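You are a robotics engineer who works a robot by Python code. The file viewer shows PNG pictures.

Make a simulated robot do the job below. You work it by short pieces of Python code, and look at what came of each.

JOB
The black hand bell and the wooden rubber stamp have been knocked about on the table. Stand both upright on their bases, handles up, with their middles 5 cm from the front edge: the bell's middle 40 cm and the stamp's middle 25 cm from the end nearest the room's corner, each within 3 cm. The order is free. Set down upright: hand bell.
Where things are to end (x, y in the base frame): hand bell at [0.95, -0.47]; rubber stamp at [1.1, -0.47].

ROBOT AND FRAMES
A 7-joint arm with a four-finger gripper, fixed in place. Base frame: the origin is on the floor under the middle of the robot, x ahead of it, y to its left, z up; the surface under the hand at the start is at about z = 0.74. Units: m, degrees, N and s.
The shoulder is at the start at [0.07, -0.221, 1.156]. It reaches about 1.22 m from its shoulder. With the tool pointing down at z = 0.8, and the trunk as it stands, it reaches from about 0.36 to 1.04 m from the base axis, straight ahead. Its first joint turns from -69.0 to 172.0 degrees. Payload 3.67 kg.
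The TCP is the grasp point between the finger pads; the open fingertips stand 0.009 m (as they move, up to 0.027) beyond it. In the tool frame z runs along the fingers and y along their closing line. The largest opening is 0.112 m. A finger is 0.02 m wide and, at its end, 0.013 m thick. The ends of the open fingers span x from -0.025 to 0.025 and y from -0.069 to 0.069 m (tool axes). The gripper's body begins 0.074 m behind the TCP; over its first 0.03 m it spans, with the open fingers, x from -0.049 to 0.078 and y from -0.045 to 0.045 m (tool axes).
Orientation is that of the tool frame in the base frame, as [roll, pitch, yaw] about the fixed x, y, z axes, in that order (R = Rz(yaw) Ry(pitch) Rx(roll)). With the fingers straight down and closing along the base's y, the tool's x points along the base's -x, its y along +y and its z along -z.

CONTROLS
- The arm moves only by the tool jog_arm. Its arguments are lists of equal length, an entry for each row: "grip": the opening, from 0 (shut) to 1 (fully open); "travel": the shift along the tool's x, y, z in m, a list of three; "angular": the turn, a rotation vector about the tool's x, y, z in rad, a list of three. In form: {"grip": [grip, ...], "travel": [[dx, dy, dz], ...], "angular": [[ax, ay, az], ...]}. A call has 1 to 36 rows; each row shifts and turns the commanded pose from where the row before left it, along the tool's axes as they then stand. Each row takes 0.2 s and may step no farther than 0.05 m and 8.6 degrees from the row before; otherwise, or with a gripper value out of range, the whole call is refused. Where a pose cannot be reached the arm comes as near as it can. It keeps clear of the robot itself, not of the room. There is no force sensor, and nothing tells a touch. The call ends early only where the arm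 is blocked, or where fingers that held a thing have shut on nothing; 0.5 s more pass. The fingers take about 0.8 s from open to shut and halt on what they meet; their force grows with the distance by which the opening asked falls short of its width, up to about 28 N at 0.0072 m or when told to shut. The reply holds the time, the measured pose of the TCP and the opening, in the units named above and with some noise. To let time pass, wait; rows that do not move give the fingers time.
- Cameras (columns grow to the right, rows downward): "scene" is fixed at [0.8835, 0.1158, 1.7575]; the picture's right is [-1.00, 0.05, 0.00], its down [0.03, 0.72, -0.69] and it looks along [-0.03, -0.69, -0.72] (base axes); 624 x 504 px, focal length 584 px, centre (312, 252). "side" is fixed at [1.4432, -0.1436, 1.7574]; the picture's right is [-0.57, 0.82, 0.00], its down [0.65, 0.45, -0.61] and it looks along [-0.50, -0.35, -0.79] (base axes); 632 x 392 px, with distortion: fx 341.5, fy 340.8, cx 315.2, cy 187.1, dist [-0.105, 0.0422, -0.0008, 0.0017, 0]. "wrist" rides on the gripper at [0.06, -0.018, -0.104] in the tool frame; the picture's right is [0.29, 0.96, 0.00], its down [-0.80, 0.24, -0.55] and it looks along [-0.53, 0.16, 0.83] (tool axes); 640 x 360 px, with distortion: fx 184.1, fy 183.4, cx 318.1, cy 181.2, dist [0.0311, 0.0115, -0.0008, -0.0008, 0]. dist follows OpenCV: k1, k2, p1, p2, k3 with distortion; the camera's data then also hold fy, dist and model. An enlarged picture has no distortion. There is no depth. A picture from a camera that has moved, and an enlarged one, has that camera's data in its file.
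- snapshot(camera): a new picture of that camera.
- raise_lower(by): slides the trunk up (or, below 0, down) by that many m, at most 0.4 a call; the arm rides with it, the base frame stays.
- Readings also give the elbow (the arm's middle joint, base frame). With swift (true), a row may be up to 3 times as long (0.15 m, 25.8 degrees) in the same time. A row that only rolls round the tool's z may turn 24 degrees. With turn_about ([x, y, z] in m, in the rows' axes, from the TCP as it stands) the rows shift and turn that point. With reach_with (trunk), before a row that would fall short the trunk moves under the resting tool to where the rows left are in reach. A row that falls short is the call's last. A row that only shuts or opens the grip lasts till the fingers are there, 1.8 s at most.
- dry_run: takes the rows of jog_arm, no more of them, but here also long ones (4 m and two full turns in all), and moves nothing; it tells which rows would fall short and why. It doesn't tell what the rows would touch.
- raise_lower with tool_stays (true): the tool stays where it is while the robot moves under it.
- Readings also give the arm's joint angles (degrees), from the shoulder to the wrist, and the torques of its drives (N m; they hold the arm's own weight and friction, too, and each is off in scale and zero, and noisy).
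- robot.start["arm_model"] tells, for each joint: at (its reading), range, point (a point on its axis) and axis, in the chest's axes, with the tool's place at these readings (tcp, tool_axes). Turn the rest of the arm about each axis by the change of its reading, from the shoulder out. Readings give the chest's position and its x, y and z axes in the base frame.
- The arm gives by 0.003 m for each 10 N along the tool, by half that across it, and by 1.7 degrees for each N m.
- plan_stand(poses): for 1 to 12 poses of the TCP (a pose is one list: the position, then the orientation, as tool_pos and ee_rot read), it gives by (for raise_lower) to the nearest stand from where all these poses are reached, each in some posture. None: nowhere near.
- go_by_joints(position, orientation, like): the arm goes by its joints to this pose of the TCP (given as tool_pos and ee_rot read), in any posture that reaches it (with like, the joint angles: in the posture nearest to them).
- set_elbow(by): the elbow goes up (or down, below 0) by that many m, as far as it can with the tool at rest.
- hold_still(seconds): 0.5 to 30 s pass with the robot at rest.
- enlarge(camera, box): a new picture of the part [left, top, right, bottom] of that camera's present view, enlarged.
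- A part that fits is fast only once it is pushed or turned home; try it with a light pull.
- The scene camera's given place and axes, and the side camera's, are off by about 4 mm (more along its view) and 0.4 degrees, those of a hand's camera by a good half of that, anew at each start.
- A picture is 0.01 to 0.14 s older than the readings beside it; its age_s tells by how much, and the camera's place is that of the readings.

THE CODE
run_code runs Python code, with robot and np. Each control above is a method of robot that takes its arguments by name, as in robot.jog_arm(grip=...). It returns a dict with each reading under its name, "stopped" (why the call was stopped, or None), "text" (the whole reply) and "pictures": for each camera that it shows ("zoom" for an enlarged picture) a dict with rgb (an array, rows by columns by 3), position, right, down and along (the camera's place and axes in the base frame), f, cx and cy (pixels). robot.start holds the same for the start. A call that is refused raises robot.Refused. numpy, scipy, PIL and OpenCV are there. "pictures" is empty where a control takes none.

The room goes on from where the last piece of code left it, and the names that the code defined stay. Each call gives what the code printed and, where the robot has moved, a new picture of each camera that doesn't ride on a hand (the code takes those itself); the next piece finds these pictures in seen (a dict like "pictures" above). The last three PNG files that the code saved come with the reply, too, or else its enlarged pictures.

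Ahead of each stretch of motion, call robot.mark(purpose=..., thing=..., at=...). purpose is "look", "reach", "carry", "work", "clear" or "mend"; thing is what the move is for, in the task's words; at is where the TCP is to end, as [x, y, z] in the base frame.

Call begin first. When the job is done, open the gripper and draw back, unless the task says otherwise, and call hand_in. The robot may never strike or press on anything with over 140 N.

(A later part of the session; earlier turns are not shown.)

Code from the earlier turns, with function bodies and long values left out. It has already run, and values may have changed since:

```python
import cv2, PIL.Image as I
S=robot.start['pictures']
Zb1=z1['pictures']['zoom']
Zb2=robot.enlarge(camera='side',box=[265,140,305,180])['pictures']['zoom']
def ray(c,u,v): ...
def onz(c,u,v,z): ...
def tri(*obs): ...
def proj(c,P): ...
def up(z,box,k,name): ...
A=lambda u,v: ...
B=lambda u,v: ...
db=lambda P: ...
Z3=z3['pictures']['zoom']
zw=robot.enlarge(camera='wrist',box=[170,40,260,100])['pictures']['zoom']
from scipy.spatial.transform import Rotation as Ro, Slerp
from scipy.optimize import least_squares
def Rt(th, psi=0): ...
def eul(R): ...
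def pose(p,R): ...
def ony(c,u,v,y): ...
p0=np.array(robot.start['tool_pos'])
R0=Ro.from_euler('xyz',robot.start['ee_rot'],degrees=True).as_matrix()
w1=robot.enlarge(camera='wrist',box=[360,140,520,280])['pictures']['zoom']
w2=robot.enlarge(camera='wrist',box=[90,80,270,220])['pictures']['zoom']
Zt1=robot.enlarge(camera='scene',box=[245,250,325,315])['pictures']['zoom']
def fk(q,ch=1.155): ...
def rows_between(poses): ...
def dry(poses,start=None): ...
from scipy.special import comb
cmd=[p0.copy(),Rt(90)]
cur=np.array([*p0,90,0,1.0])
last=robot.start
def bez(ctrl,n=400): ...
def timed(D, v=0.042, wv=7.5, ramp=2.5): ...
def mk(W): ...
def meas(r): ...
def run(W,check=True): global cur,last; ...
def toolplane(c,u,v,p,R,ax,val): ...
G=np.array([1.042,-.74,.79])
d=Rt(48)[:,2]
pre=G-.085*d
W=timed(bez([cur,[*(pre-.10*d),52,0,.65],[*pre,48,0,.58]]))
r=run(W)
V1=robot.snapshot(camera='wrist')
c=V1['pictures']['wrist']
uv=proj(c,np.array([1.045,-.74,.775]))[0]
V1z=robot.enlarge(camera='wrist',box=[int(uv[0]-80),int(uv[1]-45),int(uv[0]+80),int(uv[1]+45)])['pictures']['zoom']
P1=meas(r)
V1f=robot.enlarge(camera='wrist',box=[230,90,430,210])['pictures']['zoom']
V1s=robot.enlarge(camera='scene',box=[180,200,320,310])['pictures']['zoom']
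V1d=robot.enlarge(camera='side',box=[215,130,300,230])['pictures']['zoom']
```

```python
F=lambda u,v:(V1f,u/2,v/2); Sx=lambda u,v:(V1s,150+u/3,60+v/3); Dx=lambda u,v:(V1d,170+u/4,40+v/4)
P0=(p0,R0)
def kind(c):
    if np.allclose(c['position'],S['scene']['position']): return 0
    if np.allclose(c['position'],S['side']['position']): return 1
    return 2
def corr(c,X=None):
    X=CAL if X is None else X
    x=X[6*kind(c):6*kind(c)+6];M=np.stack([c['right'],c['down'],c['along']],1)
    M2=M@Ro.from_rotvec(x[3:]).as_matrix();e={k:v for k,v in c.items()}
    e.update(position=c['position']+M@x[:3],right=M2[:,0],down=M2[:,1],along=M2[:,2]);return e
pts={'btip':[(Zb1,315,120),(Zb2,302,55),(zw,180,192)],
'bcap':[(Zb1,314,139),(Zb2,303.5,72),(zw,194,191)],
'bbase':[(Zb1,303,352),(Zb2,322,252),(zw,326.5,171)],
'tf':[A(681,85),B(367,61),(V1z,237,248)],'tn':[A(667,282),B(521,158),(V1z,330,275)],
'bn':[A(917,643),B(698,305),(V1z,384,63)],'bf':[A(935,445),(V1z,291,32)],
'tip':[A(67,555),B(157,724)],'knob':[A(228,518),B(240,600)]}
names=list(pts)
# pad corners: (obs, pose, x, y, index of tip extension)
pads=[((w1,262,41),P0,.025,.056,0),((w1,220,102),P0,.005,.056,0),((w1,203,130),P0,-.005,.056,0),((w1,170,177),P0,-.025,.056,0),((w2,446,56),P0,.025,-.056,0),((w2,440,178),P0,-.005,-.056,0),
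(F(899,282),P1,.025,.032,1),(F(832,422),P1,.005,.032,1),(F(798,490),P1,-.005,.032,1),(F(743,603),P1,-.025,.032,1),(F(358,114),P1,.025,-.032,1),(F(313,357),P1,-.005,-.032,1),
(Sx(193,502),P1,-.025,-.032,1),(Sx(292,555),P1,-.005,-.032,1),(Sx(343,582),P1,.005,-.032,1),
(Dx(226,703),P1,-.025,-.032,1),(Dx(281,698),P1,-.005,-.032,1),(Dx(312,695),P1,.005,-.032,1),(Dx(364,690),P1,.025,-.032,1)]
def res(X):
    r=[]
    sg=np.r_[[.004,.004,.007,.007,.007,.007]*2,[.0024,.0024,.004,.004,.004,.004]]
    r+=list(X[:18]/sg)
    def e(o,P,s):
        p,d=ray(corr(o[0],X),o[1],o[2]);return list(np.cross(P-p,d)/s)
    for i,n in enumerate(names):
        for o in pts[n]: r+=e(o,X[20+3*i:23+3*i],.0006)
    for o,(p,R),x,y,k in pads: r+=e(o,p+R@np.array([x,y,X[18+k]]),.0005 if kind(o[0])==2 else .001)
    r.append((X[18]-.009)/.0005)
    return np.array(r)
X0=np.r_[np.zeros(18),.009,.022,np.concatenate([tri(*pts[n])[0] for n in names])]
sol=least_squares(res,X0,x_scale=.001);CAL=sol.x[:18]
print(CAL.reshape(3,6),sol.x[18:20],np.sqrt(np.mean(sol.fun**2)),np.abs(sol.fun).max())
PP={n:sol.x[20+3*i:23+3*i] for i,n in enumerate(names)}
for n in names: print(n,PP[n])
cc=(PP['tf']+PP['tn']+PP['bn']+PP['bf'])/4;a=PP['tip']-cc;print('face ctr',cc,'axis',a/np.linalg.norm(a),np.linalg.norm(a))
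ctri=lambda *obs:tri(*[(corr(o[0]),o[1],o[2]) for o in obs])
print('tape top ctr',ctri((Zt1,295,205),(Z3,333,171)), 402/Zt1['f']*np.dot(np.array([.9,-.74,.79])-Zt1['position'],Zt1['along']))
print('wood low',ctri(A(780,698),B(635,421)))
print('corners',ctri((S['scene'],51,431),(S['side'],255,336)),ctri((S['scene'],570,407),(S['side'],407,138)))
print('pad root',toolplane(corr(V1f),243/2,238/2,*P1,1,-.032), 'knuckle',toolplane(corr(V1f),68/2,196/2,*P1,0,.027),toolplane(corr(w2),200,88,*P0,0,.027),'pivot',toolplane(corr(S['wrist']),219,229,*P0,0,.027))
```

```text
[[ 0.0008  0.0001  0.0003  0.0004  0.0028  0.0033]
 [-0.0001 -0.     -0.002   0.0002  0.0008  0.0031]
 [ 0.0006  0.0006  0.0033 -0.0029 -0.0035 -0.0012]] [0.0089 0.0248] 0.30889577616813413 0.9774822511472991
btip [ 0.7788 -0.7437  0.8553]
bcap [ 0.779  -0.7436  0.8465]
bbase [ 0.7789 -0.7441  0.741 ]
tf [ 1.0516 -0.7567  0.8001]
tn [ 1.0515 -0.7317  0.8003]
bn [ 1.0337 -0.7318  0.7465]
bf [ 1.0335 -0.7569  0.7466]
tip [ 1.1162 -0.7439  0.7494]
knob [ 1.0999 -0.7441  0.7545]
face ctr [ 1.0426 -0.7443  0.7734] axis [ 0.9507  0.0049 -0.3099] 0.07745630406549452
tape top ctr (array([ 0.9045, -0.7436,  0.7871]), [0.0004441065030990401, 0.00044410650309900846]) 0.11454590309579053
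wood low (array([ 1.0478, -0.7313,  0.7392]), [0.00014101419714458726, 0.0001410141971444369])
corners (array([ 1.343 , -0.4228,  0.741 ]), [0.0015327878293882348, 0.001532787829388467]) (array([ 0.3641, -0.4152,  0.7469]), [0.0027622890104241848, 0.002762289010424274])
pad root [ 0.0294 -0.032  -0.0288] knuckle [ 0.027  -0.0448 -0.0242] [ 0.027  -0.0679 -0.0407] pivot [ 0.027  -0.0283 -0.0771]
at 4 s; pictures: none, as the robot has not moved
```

```python
def avgpose(n=6):
    m=[meas(robot.snapshot(camera='side')) for _ in range(n)]
    return np.mean([a for a,b in m],0),Ro.from_matrix(np.array([b for a,b in m])).mean().as_matrix()
p,R=avgpose();print(p,eul(R),(p-cmd[0])*1e3)
cmd[0]=p.copy();cur[:3]=p
G=np.array([1.0447,-.7443,.7923])
W=timed(bez([cur,[*(G-.04*Rt(46)[:,2]),47,0,.52],[*G,46,0,.48]]),v=.025,ramp=2)
r=run(W)
def wshot(P,hw=90,name='a.png'):
    v=robot.snapshot(camera='wrist');c=v['pictures']['wrist'];uv=proj(corr(c),np.array(P))[0];hh=hw*9/16
    z=robot.enlarge(camera='wrist',box=[int(max(0,uv[0]-hw)),int(max(0,uv[1]-hh)),int(min(640,uv[0]+hw)),int(min(360,uv[1]+hh))])
    zz=z['pictures']['zoom'];zz['pose']=meas(z);I.fromarray(zz['rgb']).save(name);return zz
def fshot(cam,P,hw,name):
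    uv=proj(corr(S[cam]),np.array(P))[0];hh=hw*(.8 if cam=='scene' else .62)
    z=robot.enlarge(camera=cam,box=[int(uv[0]-hw),int(uv[1]-hh),int(uv[0]+hw),int(uv[1]+hh)])['pictures']['zoom']
    a=255*(z['rgb']/255.)**.7;I.fromarray(a.astype('uint8')).save(name);return z
V2=wshot(cc,130);fshot('scene',[1.0,-.744,.8],70,'b.png');fshot('side',[1.0,-.744,.8],55,'c.png')
print(proj(corr(V2),np.array([PP[k] for k in ('tf','tn','bn','bf')])))
```

```text
Traceback (most recent call last):
  File "code11", line 5, in <module>
    p,R=avgpose();print(p,eul(R),(p-cmd[0])*1e3)
        ~~~~~~~^^
  File "code11", line 3, in avgpose
    m=[meas(robot.snapshot(camera='side')) for _ in range(n)]
       ~~~~^^^^^^^^^^^^^^^^^^^^^^^^^^^^^^^
  File "code8", line 20, in meas
    def meas(r): return np.array(r['tool_pos']),Ro.from_euler('xyz',r['ee_rot'],degrees=True).as_matrix()
                                 ~^^^^^^^^^^^^
KeyError: 'tool_pos'
at 4 s; pictures: none, as the robot has not moved
```

```python
print([robot.snapshot(camera='wrist')['pictures']['wrist']['position'] for _ in range(3)],V1z['position'],P1[0]+P1[1]@[.06,-.018,-.104], p0+R0@[.06,-.018,-.104])
p,R=P1
cmd[0]=p.copy();cur[:3]=p
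G=np.array([1.0447,-.7443,.7923])
W=timed(bez([cur,[*(G-.04*Rt(46)[:,2]),47,0,.52],[*G,46,0,.48]]),v=.025,ramp=2)
r=run(W)
def wshot(P,hw=90,name='a.png'):
    v=robot.snapshot(camera='wrist');c=v['pictures']['wrist'];uv=proj(corr(c),np.array(P))[0];hh=hw*9/16
    z=robot.enlarge(camera='wrist',box=[int(max(0,uv[0]-hw)),int(max(0,uv[1]-hh)),int(min(640,uv[0]+hw)),int(min(360,uv[1]+hh))])
    zz=z['pictures']['zoom'];zz['pose']=meas(last);a=255*(zz['rgb']/255.)**.7;I.fromarray(a.astype('uint8')).save(name);return zz
def fshot(cam,P,hw,name):
    uv=proj(corr(S[cam]),np.array(P))[0];hh=hw*(.8 if cam=='scene' else .62)
    z=robot.enlarge(camera=cam,box=[int(uv[0]-hw),int(uv[1]-hh),int(uv[0]+hw),int(uv[1]+hh)])['pictures']['zoom']
    a=255*(z['rgb']/255.)**.7;I.fromarray(a.astype('uint8')).save(name);return z
V2=wshot(cc,130);fshot('scene',[1.0,-.744,.8],70,'b.png');fshot('side',[1.0,-.744,.8],55,'c.png')
print(proj(corr(V2),np.array([PP[k] for k in ('tf','tn','bn','bf')])))
```

```text
[array([ 0.871 , -0.7567,  0.8897]), array([ 0.871 , -0.7567,  0.8897]), array([ 0.871 , -0.7567,  0.8897])] [ 0.871  -0.7567  0.8897] [ 0.8705 -0.7555  0.8907] [ 0.6731 -0.504   1.3026]
6 rows; stopped None pos [ 1.0458 -0.7496  0.7933] err mm [ 1.1 -5.3  1. ] rot err [ 0.2158 -0.0002  0.1084] w 0.0534 
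 q [86.3, 37.7, 31.7, 21.0, 3.5, -33.3, -50.5] tq [46.02, 1.13, 2.0, -17.39, 0.4, 0.88, 0.31] chest [-0.0004, -0.0004, 1.1561] elbow [0.4906, -0.5246, 1.0996]
[[251.4788 270.728 ]
 [339.8343 292.7979]
 [395.4882  86.9414]
 [305.187   57.1262]]
at 7 s; pictures: scene, side, a.png, b.png, c.png
```

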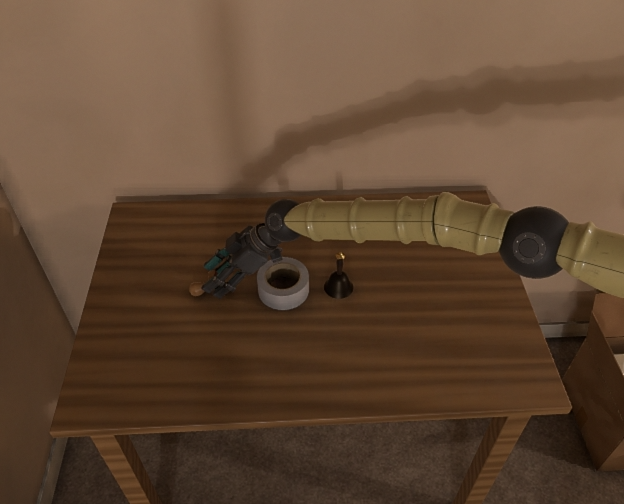

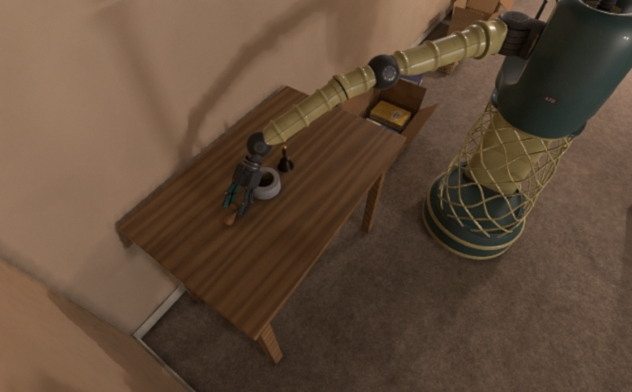

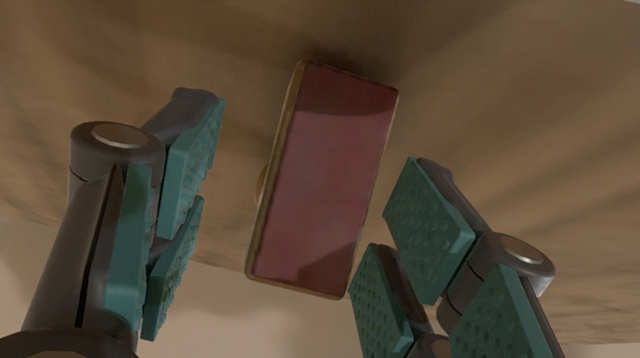

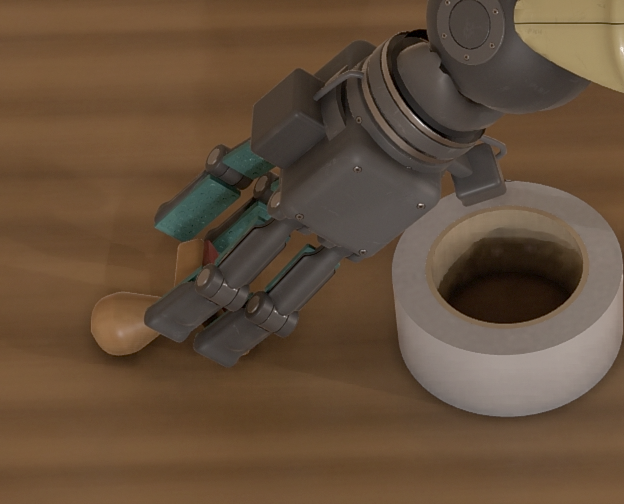

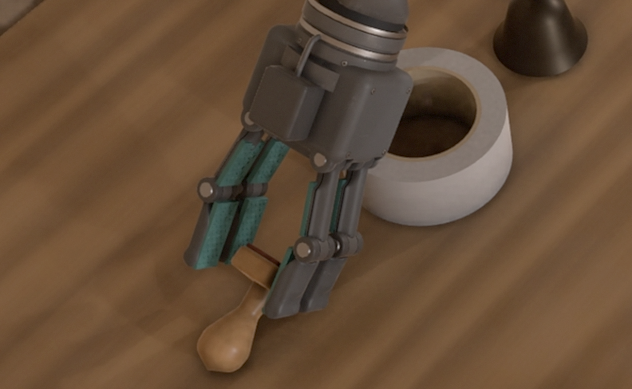

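```python
p,R=meas(last);print(R.T@(V2['position']-p))
W=np.array([cur+[0,.002,0,0,0,-.05],cur+[0,.004,0,0,0,-.12],cur+[0,.004,0,0,0,-.19],cur+[0,.004,0,0,0,-.48]])
r=run(W)
V3=wshot(cc,130);fshot('scene',[1.03,-.744,.8],55,'b.png');fshot('side',[1.05,-.744,.78],35,'c.png')
print(proj(corr(V3),np.array([PP[k] for k in ('tf','tn','bn','bf')])))
```

```text
[ 0.0608 -0.0171 -0.1042]
4 rows; stopped None pos [ 1.0461 -0.7445  0.793 ] err mm [ 1.4 -4.2  0.7] rot err [0.0719 0.     0.0695] w 0.0297 
 q [87.6, 38.1, 31.0, 23.7, 3.0, -31.7, -50.1] tq [45.75, 0.09, 2.53, -16.99, 0.49, 0.82, 0.24] chest [-0.0002, -0.0005, 1.1561] elbow [0.488, -0.5283, 1.1066]
[[247.5045 270.8645]
 [337.4199 293.6082]
 [393.7358  85.5104]
 [301.8309  54.9399]]
at 9 s; pictures: scene, side, a.png, b.png, c.png
```

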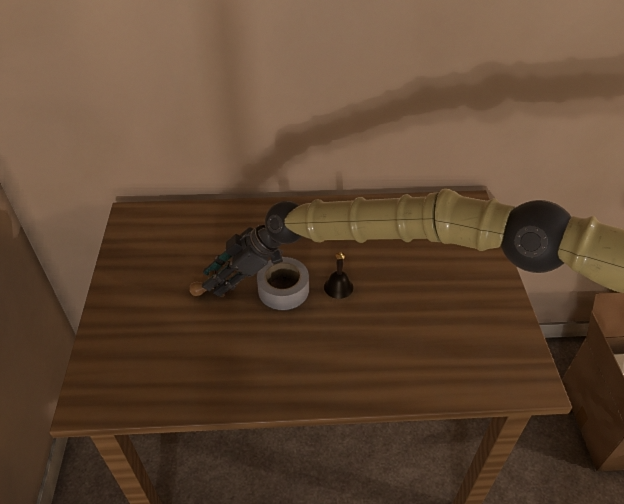

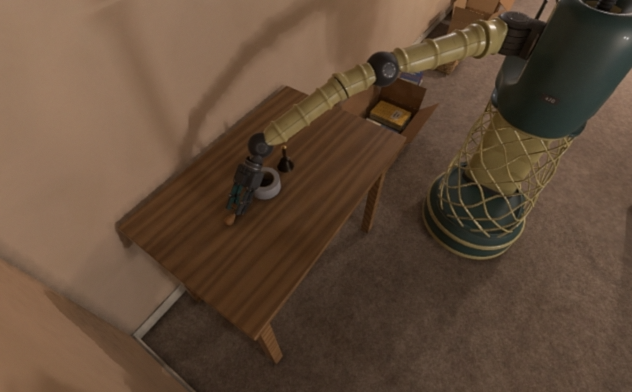

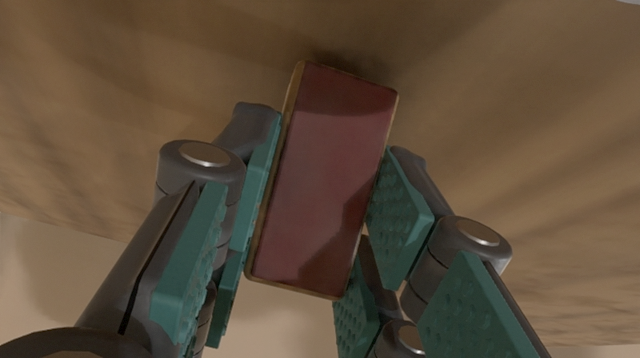

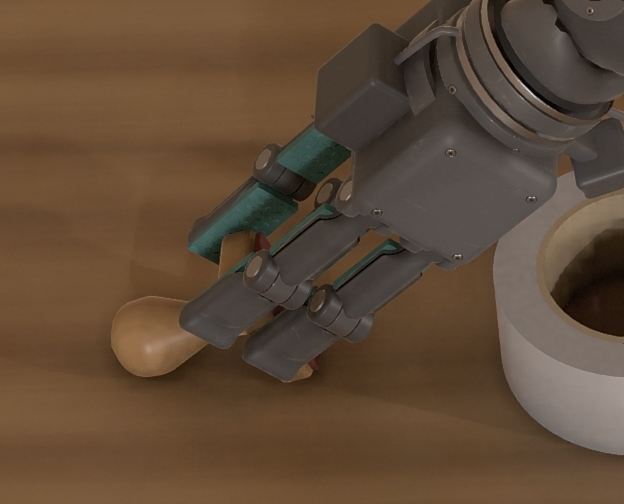

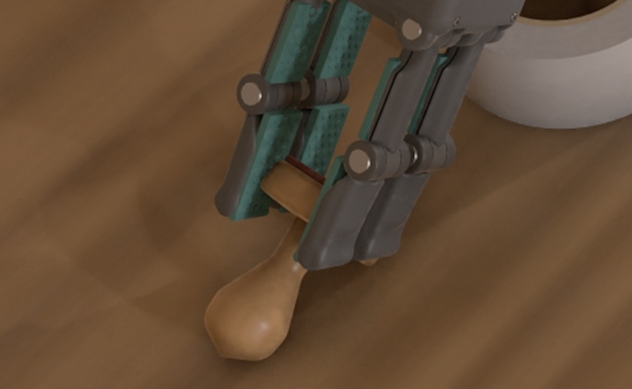

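```python
Pg=meas(last);print(Pg[1].T@(V3['position']-Pg[0]))
cmd[0]=np.array([1.046,-.7455,.793]);cur[:3]=cmd[0]
for Q in ([.78,-.53],[.76,-.53],[.74,-.53],[.72,-.53],[.70,-.53]):
  for th in (140,146):
    Qp=np.array(Q+[.793]);K=Qp+[.054,0,-.037];R=Rt(th);T=K-R@[-.016,0,.019]
    print(Q,th,dry([([1.02,-.7,.86],Rt(46)),([.9,-.58,.86],Rt(46)),(Qp,Rt(46)),(Qp+[.03,0,.015],Rt(90)),(T,R),(T+[.01,0,.05],Rt(th-15)),([1.07,-.47,.85],Rt(th-108)),([1.075,-.47,.797],Rt(th-108))],start=tuple(cmd)))
```

```text
[ 0.0606 -0.0171 -0.103 ]
[0.78, -0.53] 140 every row is in reach
[0.78, -0.53] 146 would fall short: row 5, 6 (row 5: joint 6 at its end (1 is at the shoulder); short by 0.007 m and 8.0 degrees; another posture of the arm reaches the last pose; with reach_with the robot looks for a place from which the rows are in reach)
[0.76, -0.53] 140 every row is in reach
[0.76, -0.53] 146 would fall short: row 5 (row 5: joint 6 at its end (1 is at the shoulder); short by 0.004 m and 4.0 degrees; another posture of the arm reaches the last pose; with reach_with the robot looks for a place from which the rows are in reach)
[0.74, -0.53] 140 every row is in reach
[0.74, -0.53] 146 every row is in reach
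[0.72, -0.53] 140 every row is in reach
[0.72, -0.53] 146 every row is in reach
[0.7, -0.53] 140 every row is in reach
[0.7, -0.53] 146 every row is in reach
at 9 s; pictures: scene, side
```

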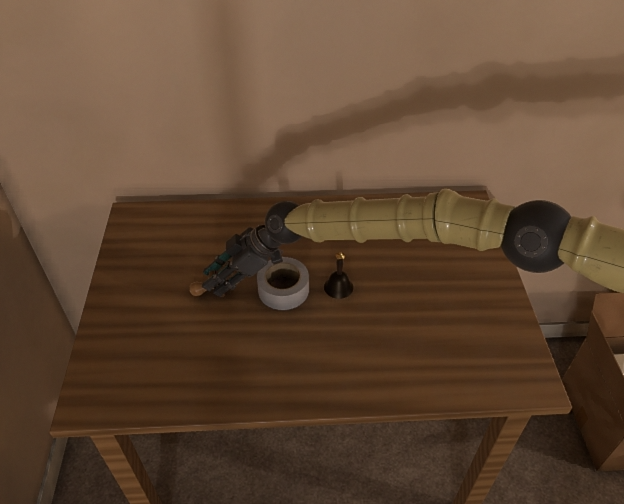

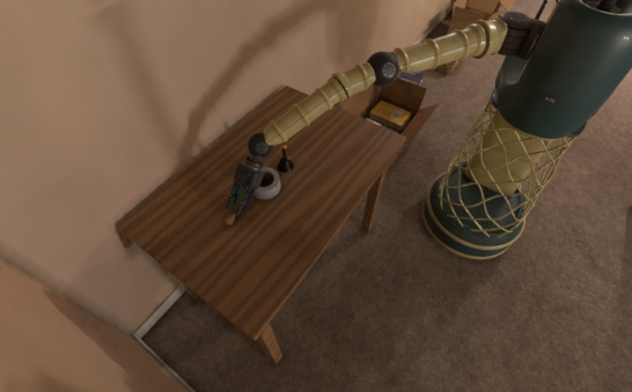

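```python
Q=np.array([.75,-.53,.793])
D=bez([cur,[1.04,-.742,.90,46,0,0],[1.02,-.55,.86,46,0,0],[.75,-.53,.88,46,0,0],[.75,-.53,.80,46,0,0]])
W=np.vstack([timed(D,v=.04,ramp=3),[[.75,-.53,.7955,46,0,0],[*Q,46,0,0]]])
camp=W[:,:3]+Rt(46)@[.078,-.035,-.1]
print('camera to bell',np.linalg.norm(camp[:,:2]-[.779,-.744],axis=1).min(),camp[:8])
robot.mark(purpose='carry',thing='rubber stamp',at=list(map(float,Q)))
r=run(W)
sh=Q-[1.046,-.7455,.793]
V4=wshot(cc+sh,130);S4=fshot('scene',Q+[.02,0,-.02],50,'b.png');D4=fshot('side',Q+[.02,0,-.02],30,'c.png')
print(V4['position']-V3['position'],V4['cx'],V4['cy'],V3['cx'],V3['cy'])
```

```text
camera to bell 0.10481203408109528 [[ 0.92   -0.78    0.8169]
 [ 0.9183 -0.7753  0.8347]
 [ 0.9119 -0.7569  0.8583]
 [ 0.8974 -0.7268  0.8741]
 [ 0.8771 -0.6967  0.8816]
 [ 0.8524 -0.6692  0.8847]
 [ 0.8244 -0.6448  0.885 ]
 [ 0.794  -0.6237  0.8835]]
17 rows; stopped None pos [ 0.7477 -0.5278  0.7927] err mm [-2.3  2.2 -0.3] rot err [ 0.0719 -0.0001 -0.0305] w 0.0297 
 q [131.9, 48.7, -1.3, 109.1, -8.1, 20.6, -41.0] tq [28.79, -23.57, 7.44, -5.91, -0.25, 0.93, 0.21] chest [0.0008, -0.0014, 1.1562] elbow [0.3509, -0.6127, 1.3559]
[-0.2984  0.2153 -0.0011] 308.0 267.1 305.7 272.5
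at 13 s; pictures: scene, side, a.png, b.png, c.png
```

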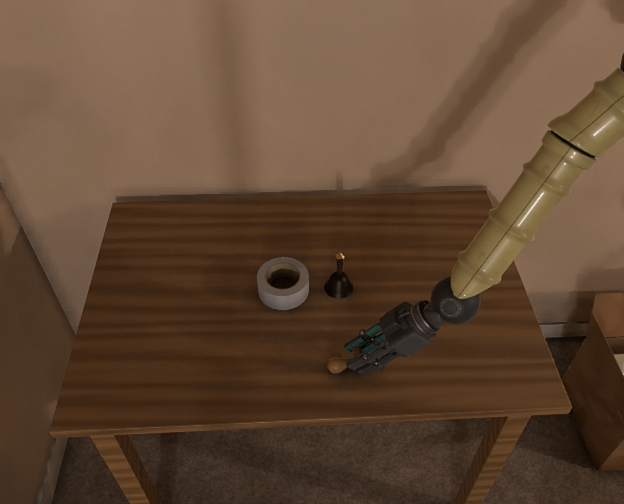

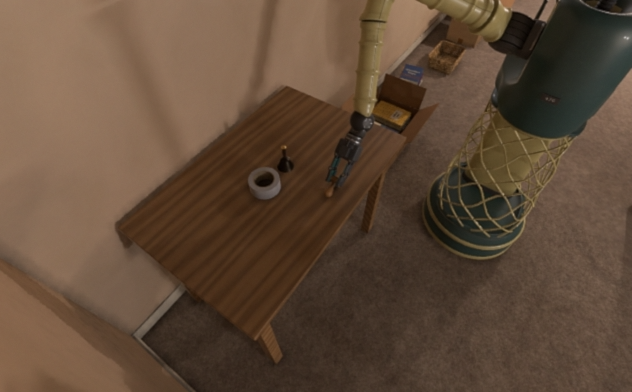

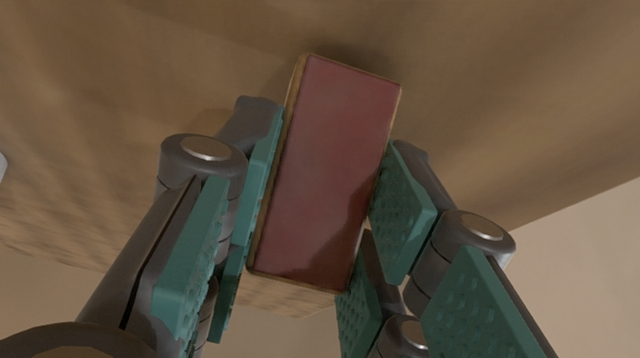

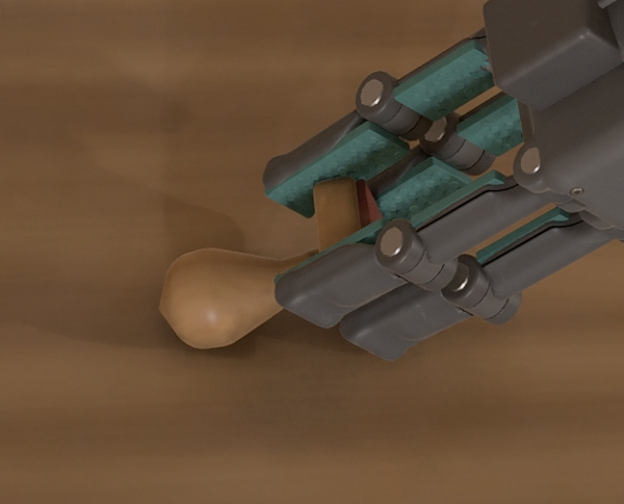

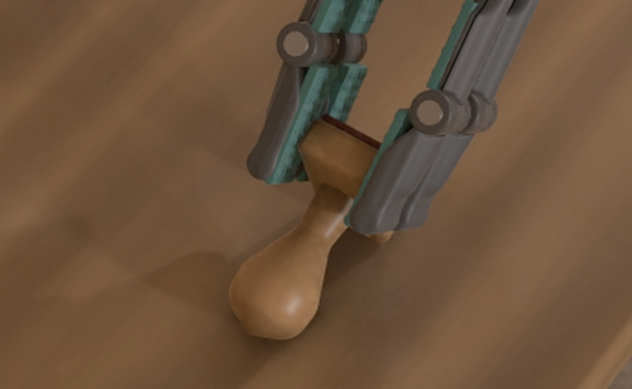

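```python
K=np.array([.8015,-.5286,.756]);R=Rt(138);T=K-R@[-.016,0,.019];pre=T+[.006,0,.016];pre[1]=-.53
W0=np.array([cur+[0,0,0,0,0,.30],cur+[0,0,0,0,0,.5]])
D=bez([W0[-1],[.755,-.53,.825,60,0,.5],[.795,-.53,.825,120,0,.5],[*pre,138,0,.5]])
W=np.vstack([W0,timed(D,ramp=2.5)])
print([round(min((w[:3]+Rt(w[3])@[x,0,.027])[2] for x in(-.025,.025)),3) for w in W])
robot.mark(purpose='reach',thing='rubber stamp',at=list(map(float,T)))
r=run(W)
V5=wshot(K+[-.015,0,.01],110);S5=fshot('scene',K+[-.015,0,.015],45,'b.png');D5=fshot('side',K+[-.015,0,.015],30,'c.png')
print(proj(corr(V5),K),proj(corr(S5),K))
```

```text
[np.float64(0.756), np.float64(0.756), np.float64(0.759), np.float64(0.765), np.float64(0.772), np.float64(0.778), np.float64(0.782), np.float64(0.786), np.float64(0.79), np.float64(0.788), np.float64(0.785), np.float64(0.781), np.float64(0.777), np.float64(0.773), np.float64(0.767), np.float64(0.762), np.float64(0.76)]
17 rows; stopped None pos [ 0.8098 -0.529   0.7966] err mm [-1.1137  1.     -0.0038] rot err [ 0.2007  0.0004 -0.0229] w 0.0557 
 q [93.5, 14.2, -16.6, 34.4, -0.2, -104.9, -21.8] tq [50.54, -1.5, -4.81, -15.31, -0.44, -0.83, 0.22] chest [0.0008, -0.0014, 1.1561] elbow [0.5735, -0.3566, 1.1527]
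[[303.8137 237.3825]] [[259.6992 285.8549]]
at 17 s; pictures: scene, side, a.png, b.png, c.png
```

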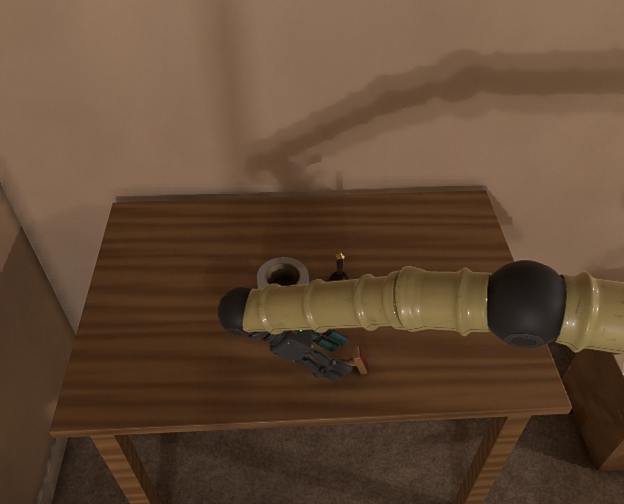

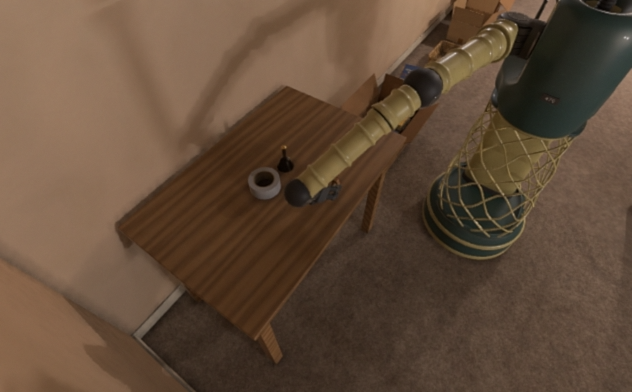

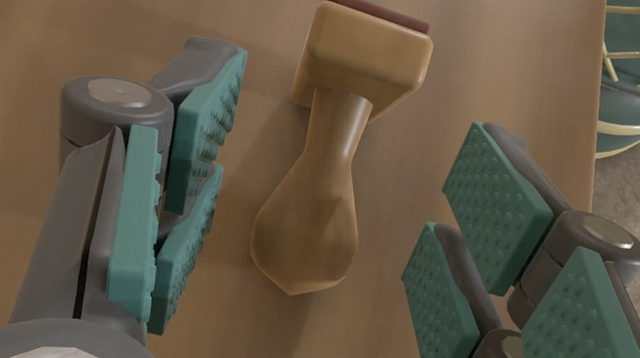

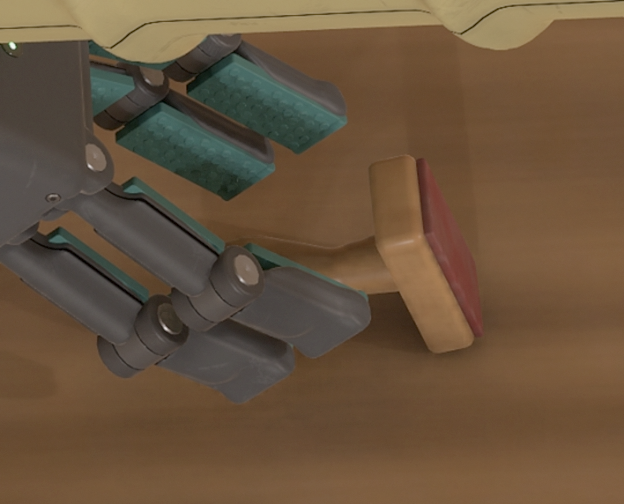

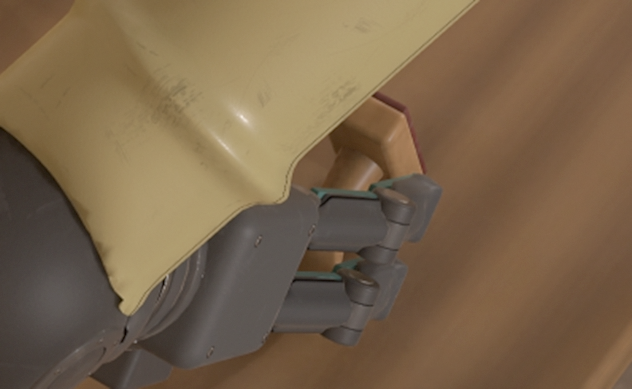

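```python
p,R=meas(last)
o,d1=ray(corr(V5),251,232);_,d2=ray(corr(V5),357,252);ang=np.arccos(d1@d2)/2;dm=(d1+d2)/np.linalg.norm(d1+d2)
Kw=o+dm*.016/np.sin(ang);print('knob by wrist',Kw,R.T@(V5['position']-p), onz(corr(V5),304,239,.756))
print('tn',ctri((V5,431,26),(S5,427,232)),'tf',onz(corr(S5),424,159,.8))
if np.linalg.norm(Kw-K)<.004:
    T2=T.copy();T2[1]=-.5295
    W=np.array([[*(cur[:3]+(T2-cur[:3])*f),138,0,g] for f,g in((.35,.47),(.8,.44),(1,.42))]+[[*T2,138,0,.32],[*T2,138,0,0]])
    r=run(W)
    V6=wshot(K+[-.015,0,.015],130);S6=fshot('scene',K+[-.015,0,.015],45,'b.png');D6=fshot('side',K+[-.015,0,.015],30,'c.png')
```

```text
knob by wrist [ 0.8026 -0.5281  0.755 ] [ 0.0608 -0.0169 -0.1033] [ 0.802  -0.5284  0.756 ]
tn (array([ 0.7567, -0.5145,  0.8025]), [0.0007453467336629545, 0.0007453467336630229]) tf [ 0.7552 -0.5399  0.8   ]
5 rows; stopped None pos [ 0.8033 -0.5271  0.7812] err mm [-1.6137  2.4     0.5962] rot err [ 0.0669  0.     -0.0743] w 0.0306 
 q [93.0, 14.1, -16.4, 35.4, -0.1, -103.5, -21.5] tq [50.47, -1.52, -5.54, -15.17, -0.55, -0.7, 0.26] chest [0.001, -0.0013, 1.1562] elbow [0.5729, -0.3585, 1.1484]
at 19 s; pictures: scene, side, a.png, b.png, c.png
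```

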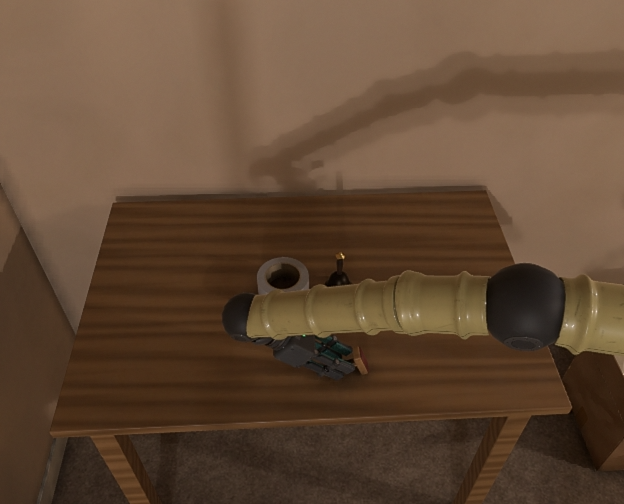

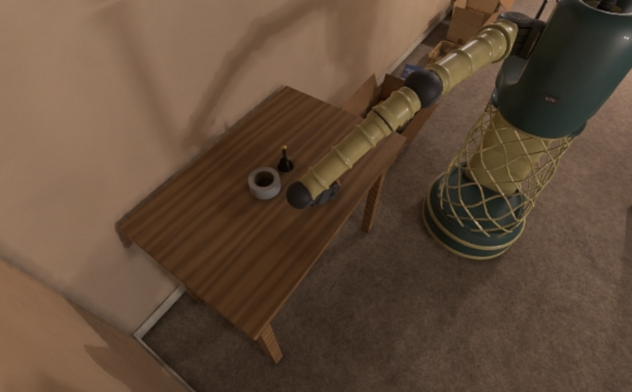

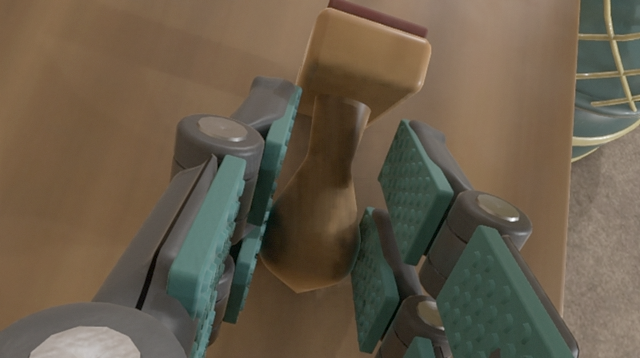

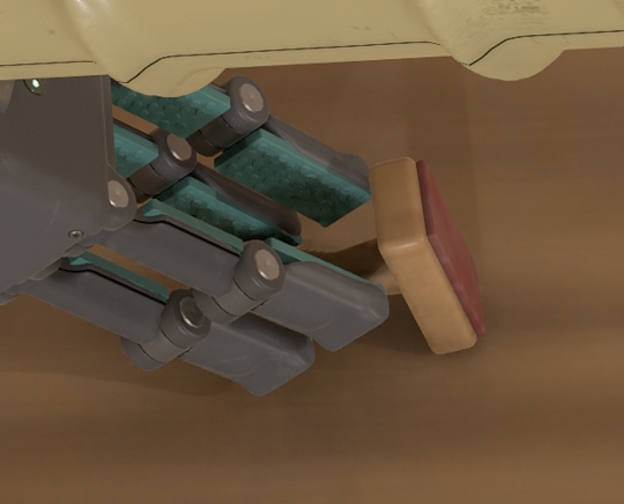

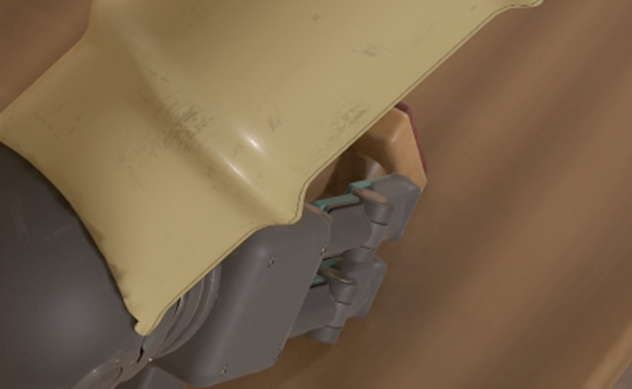

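```python
Tg=np.array([.8040,-.5280,.7810]);R=Rt(138)
shift=np.array([-.2980,.2160,.001])
ST={k:R.T@(PP[k]+shift-Tg) for k in ('tf','tn','bn','bf','tip','knob')};ST['c']=R.T@(cc+shift-Tg)
print(ST)
thp=29.7;Tp=np.array([1.10,-.47,.741])-Rt(thp)@ST['c'];print(Tp)
D=bez([cur,[cur[0]+.01,cur[1],.87,125,0,0],[Tp[0]-.03,-.47,.87,thp+8,0,0],[Tp[0],-.47,Tp[2]+.015,thp,0,0]])
W=timed(D,ramp=3)
print([round(min((w[:3]+Rt(w[3])@ST[k])[2] for k in ST),3) for w in W])
robot.mark(purpose='carry',thing='rubber stamp',at=list(map(float,Tp)))
r=run(W)
C=[1.095,-.47,.79]
V7=wshot(cur[:3]+Rt(thp)@(R.T@(K+[-.015,0,.015]-Tg)),130);S7=fshot('scene',C,50,'b.png');D7=fshot('side',C,32,'c.png')
for c in (V7,S7,D7): print({k:proj(corr(c),cur[:3]+Rt(thp)@ST[k])[0].round(0) for k in ST})
print(V6['cx'],V6['cy'],V7['cx'],V7['cy'])
```

```text
{'tf': array([ 0.0487, -0.0127,  0.024 ]), 'tn': array([0.0489, 0.0123, 0.0239]), 'bn': array([0.0208, 0.0122, 0.0731]), 'bf': array([ 0.021 , -0.0129,  0.0732]), 'tip': array([-0.0323,  0.0001,  0.0099]), 'knob': array([-0.0175, -0.0001,  0.0187]), 'c': array([ 0.0349, -0.0003,  0.0486])}
[ 1.0751 -0.4697  0.7953]
[np.float64(0.752), np.float64(0.762), np.float64(0.77), np.float64(0.774), np.float64(0.776), np.float64(0.777), np.float64(0.777), np.float64(0.776), np.float64(0.776), np.float64(0.776), np.float64(0.776), np.float64(0.776), np.float64(0.775), np.float64(0.775), np.float64(0.773), np.float64(0.768), np.float64(0.761), np.float64(0.756)]
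18 rows; stopped None pos [ 1.0741 -0.4658  0.813 ] err mm [-0.9842  4.2     2.6603] rot err [ 0.2951 -0.2018 -0.1783] w 0.0306 
 q [101.0, 36.6, 33.2, 66.0, -5.7, 13.7, -42.0] tq [47.02, -5.87, 9.85, -11.79, -0.38, 1.27, 0.33] chest [0.0011, -0.0017, 1.1557] elbow [0.4981, -0.5164, 1.2064]
{'tf': array([323.,  -4.]), 'tn': array([420.,  28.]), 'bn': array([368.,  89.]), 'bf': array([303.,  68.]), 'tip': array([291., 296.]), 'knob': array([303., 243.]), 'c': array([350.,  52.])}
{'tf': array([412., 271.]), 'tn': array([406., 344.]), 'bn': array([219., 352.]), 'bf': array([229., 280.]), 'tip': array([276., 177.]), 'knob': array([284., 207.]), 'c': array([317., 312.])}
{'tf': array([339., 169.]), 'tn': array([399., 208.]), 'bn': array([297., 339.]), 'bf': array([237., 298.]), 'tip': array([307., 145.]), 'knob': array([309., 170.]), 'c': array([319., 252.])}
324.3 247.5 326.6 254.9
at 23 s; pictures: scene, side, a.png, b.png, c.png
```

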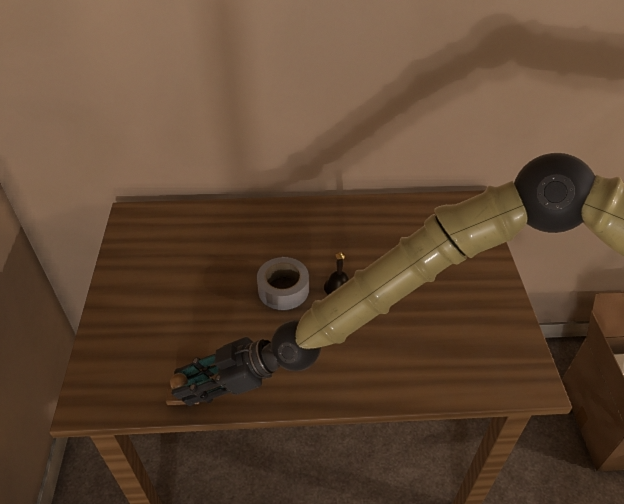

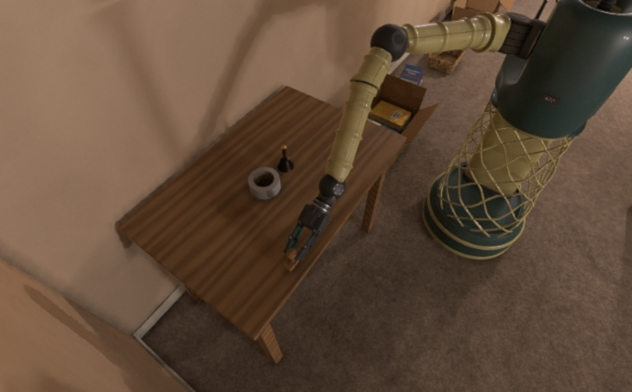

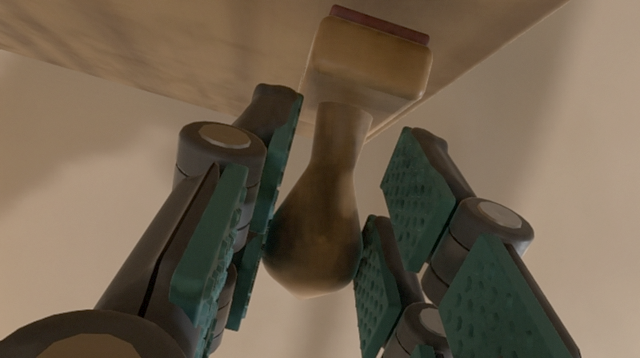

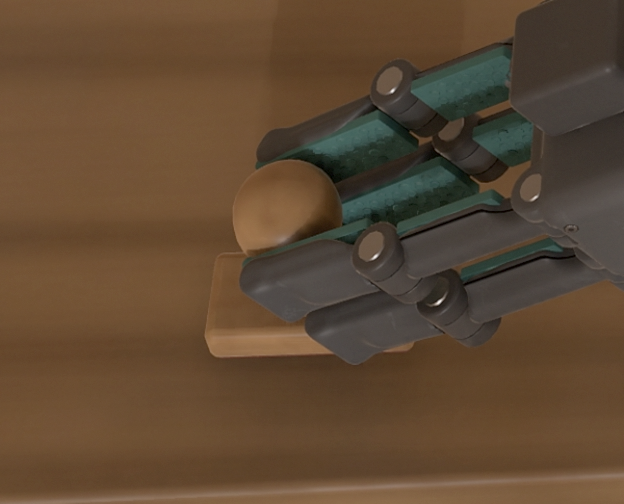

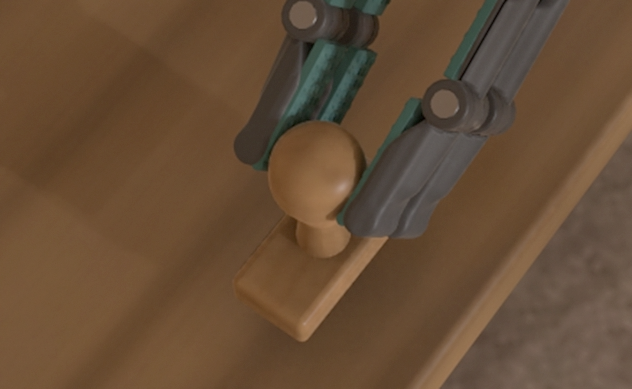

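```python
print('knob',ctri((S7,287,212),(D7,317,171),(V7,312,247)))
W=np.array([cur+[0,-.002*f,-.0178*f,0,0,0] for f in (.35,.7,.92,1)])
r=run(W)
V8=wshot(cur[:3]+Rt(thp)@(Rt(138).T@(K+[-.015,0,.015]-Tg)),130);S8=fshot('scene',C,50,'b.png');D8=fshot('side',C,32,'c.png')
print(V8['cx'],V8['cy'],V8['position']-V7['position'])
```

```text
knob (array([ 1.0988, -0.4675,  0.8171]), [0.0004506390075707763, 9.846773659391259e-05, 0.00042552191201396944])
4 rows; stopped None pos [ 1.0746 -0.4683  0.7943] err mm [-0.4842  3.7     1.7603] rot err [ 0.2951 -0.2018 -0.1783] w 0.0306 
 q [98.7, 36.8, 35.0, 64.5, -7.4, 13.6, -41.5] tq [45.92, -5.07, 8.19, -11.0, -0.29, 1.15, 0.26] chest [0.0009, -0.0016, 1.1557] elbow [0.4964, -0.5151, 1.187]
328.8 255.5 [ 0.     -0.0006 -0.0175]
at 24 s; pictures: scene, side, a.png, b.png, c.png
```

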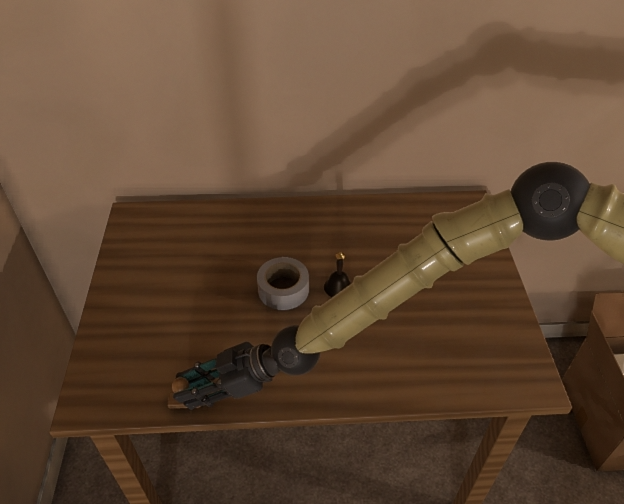

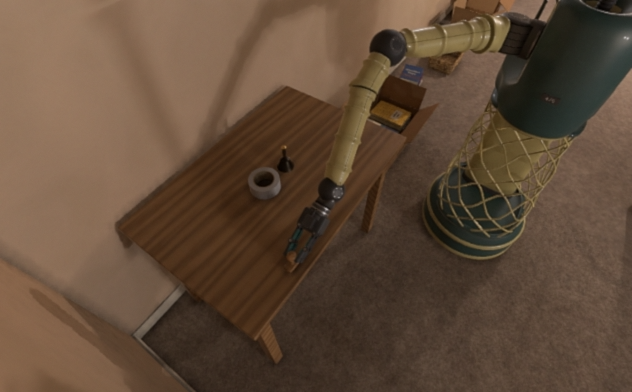

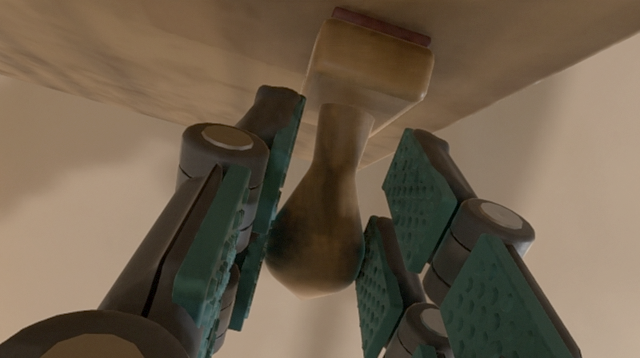

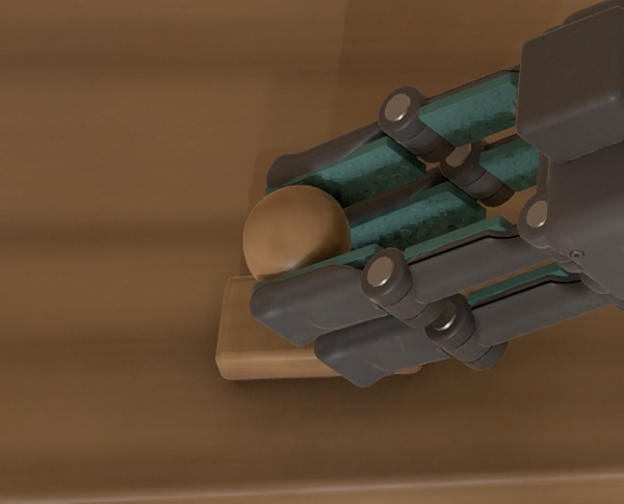

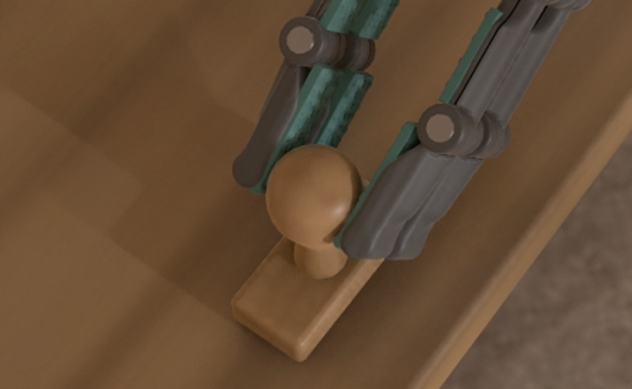

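```python
Bb=np.array([.779,-.7437,.825]);Gb=Bb-Rt(30)@[.018,0,.012];print(Gb)
cur[:3]+= [-.0005,.0035,.002];cmd[0]=cur[:3].copy()
W0=np.array([cur+[0,0,0,0,0,.32],cur+[0,0,0,0,0,.5]])
pre=Gb+[-.028,0,.05]
D=bez([W0[-1],[.96,cur[1],.86,30,0,.5],[.86,-.56,.92,30,0,.5],[.745,-.72,.945,30,0,.5],[*pre,30,0,.5]])
W=timed(D,ramp=3)
fp=np.array([[x,y,z] for x in np.linspace(-.025,.025,6) for y in(-.048,-.028,.028,.048) for z in np.linspace(-.07,.027,8)])@Rt(30).T
def clr(D,c,z0,z1):
    P=(D[:,None,:3]+fp[None]).reshape(-1,3);return np.sqrt(((P[:,:2]-c)**2).sum(1)+(P[:,2]-np.clip(P[:,2],z0,z1))**2).min()
print('bell axis',clr(D,Bb[:2],.74,.855),'stamp axis',clr(D,[1.099,-.468],.74,.817))
robot.mark(purpose='clear',thing='rubber stamp',at=list(map(float,cur[:3])))
r=run(W0)
robot.mark(purpose='reach',thing='hand bell',at=list(map(float,Gb)))
r=run(W)
V9=wshot(Bb+[0,0,-.01],120);S9=fshot('scene',C,40,'b.png');D9=fshot('side',C,32,'c.png')
print({k:proj(corr(V9),PP[k])[0] for k in ('btip','bcap','bbase')},proj(corr(V9),Bb))
```

```text
[ 0.7776 -0.7437  0.8466]
bell axis 0.02666075630064293 stamp axis 0.027098941538058318
2 rows; stopped None pos [ 1.0747 -0.4692  0.7943] err mm [ 0.1158 -0.7    -0.2397] rot err [ 0.0495 -0.0001 -0.1131] w 0.0557 
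 q [98.8, 36.7, 34.7, 64.5, -7.3, 13.6, -41.6] tq [47.48, -5.34, 8.91, -11.35, -0.33, 1.27, 0.24] chest [0.0011, -0.0015, 1.1557] elbow [0.5004, -0.5161, 1.1915]
15 rows; stopped None pos [ 0.7519 -0.7391  0.8983] err mm [2.2923 4.6    1.7115] rot err [ 0.05   -0.     -0.0134] w 0.0557 
 q [160.5, 74.7, -11.2, 97.6, -8.5, 5.4, -67.2] tq [18.62, -45.74, 15.18, -6.39, -0.26, 0.79, 0.19] chest [-0.0003, -0.0179, 1.1578] elbow [0.1444, -0.7251, 1.2667]
{'btip': array([286.3633, 309.3209]), 'bcap': array([294.1662, 279.0183]), 'bbase': array([389.344 , -99.0681])} [[313.0539 204.2698]]
at 29 s; pictures: scene, side, a.png, b.png, c.png
```

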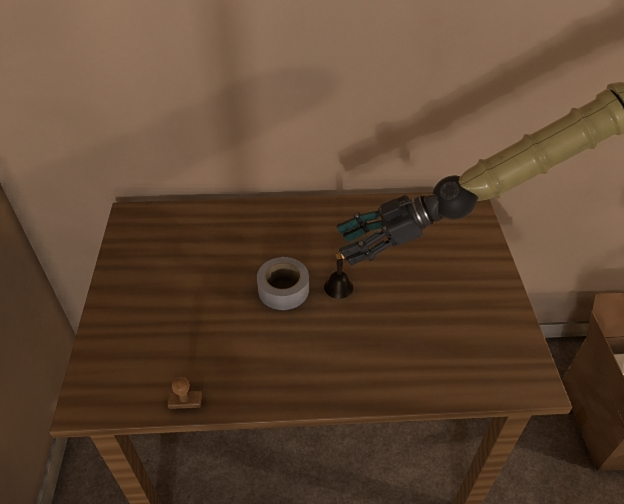

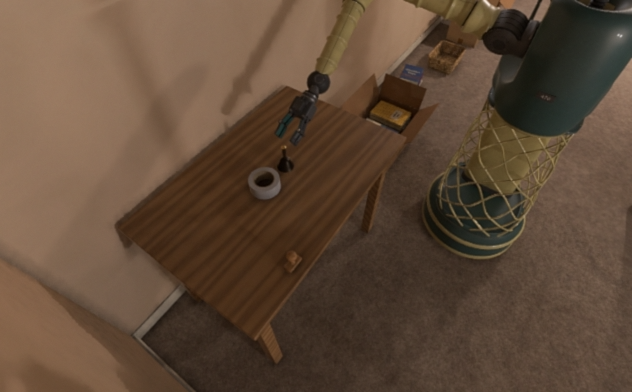

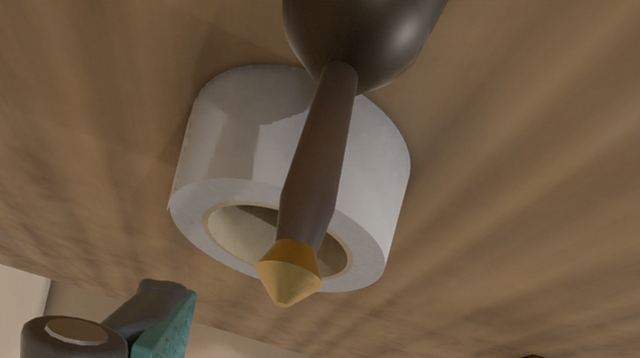

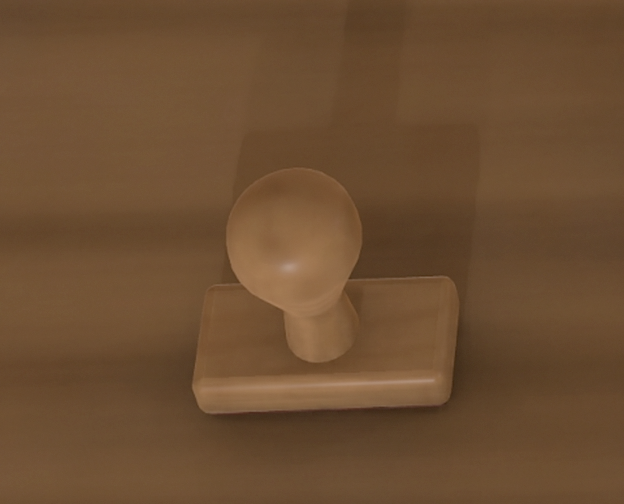

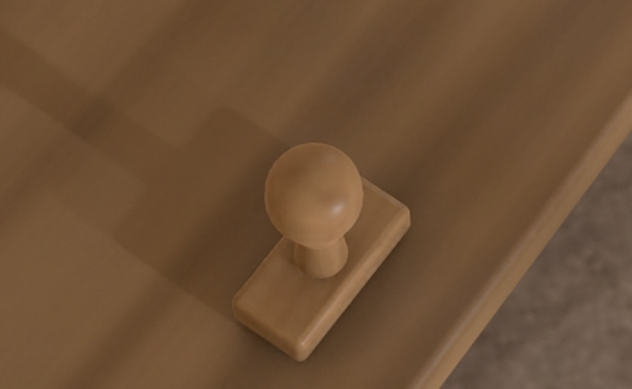

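```python
print(last['text'])
p,R=meas(last);print(R.T@(V9['position']-p))
V9b=wshot(Bb+[0,0,-.01],120);print(V9['position'],V9b['position'],V9['cx'],V9['cy'],V9b['cx'],V9b['cy'])
print('tcp from cam',V9b['position']-Rt(30)@[.0604,-.018,-.1035])
print({k:proj(corr(V9b),PP[k])[0] for k in ('btip','bcap')})
S10=fshot('scene',[.77,-.744,.86],45,'b.png');D10=fshot('side',[.77,-.744,.86],35,'c.png')
for c in (S10,D10): print(proj(corr(c),np.array([p+R@[x,-.028,.0255] for x in(-.025,-.005,.005,.025)])).round(0),proj(corr(c),PP['btip']))
print('stamp knob',ctri((S9,294,236),(D9,314,192)))
```

```text
time: 29.4
tool_pos: [0.7519, -0.7391, 0.8983]
ee_rot: [179.9, 60.0, 179.9]
width: 0.0557
joint angles: [160.5, 74.7, -11.2, 97.6, -8.5, 5.4, -67.2]
joint torques: [18.62, -45.74, 15.18, -6.39, -0.26, 0.79, 0.19]
elbow: [0.1444, -0.7251, 1.2667]
joints allow a turn about the tool's z of: [320.0, -320.0]
trunk travel left (down, up): [-0.604, 0.236]
chest position: [-0.0003, -0.0179, 1.1578]
chest axes: [[1.0, 0.0, -0.0002], [0.0, 0.9999, 0.0156], [0.0002, -0.0156, 0.9999]]
[ 0.0614 -0.0188 -0.1042]
[ 0.631  -0.7579  0.8972] [ 0.631  -0.7579  0.8972] 275.8 483.7 275.8 483.7
tcp from cam [ 0.7508 -0.7399  0.8978]
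{'btip': array([286.3633, 309.3209]), 'bcap': array([294.1662, 279.0183])}
[[262.  92.]
 [293. 132.]
 [308. 151.]
 [338. 190.]] [[287.465  265.0567]]
[[245. 120.]
 [265. 137.]
 [274. 146.]
 [293. 162.]] [[313.2175 224.1488]]
stamp knob (array([ 1.0988, -0.47  ,  0.7988]), [0.00013616191471765455, 0.00013616191471756017])
at 29 s; pictures: a.png, b.png, c.png
```

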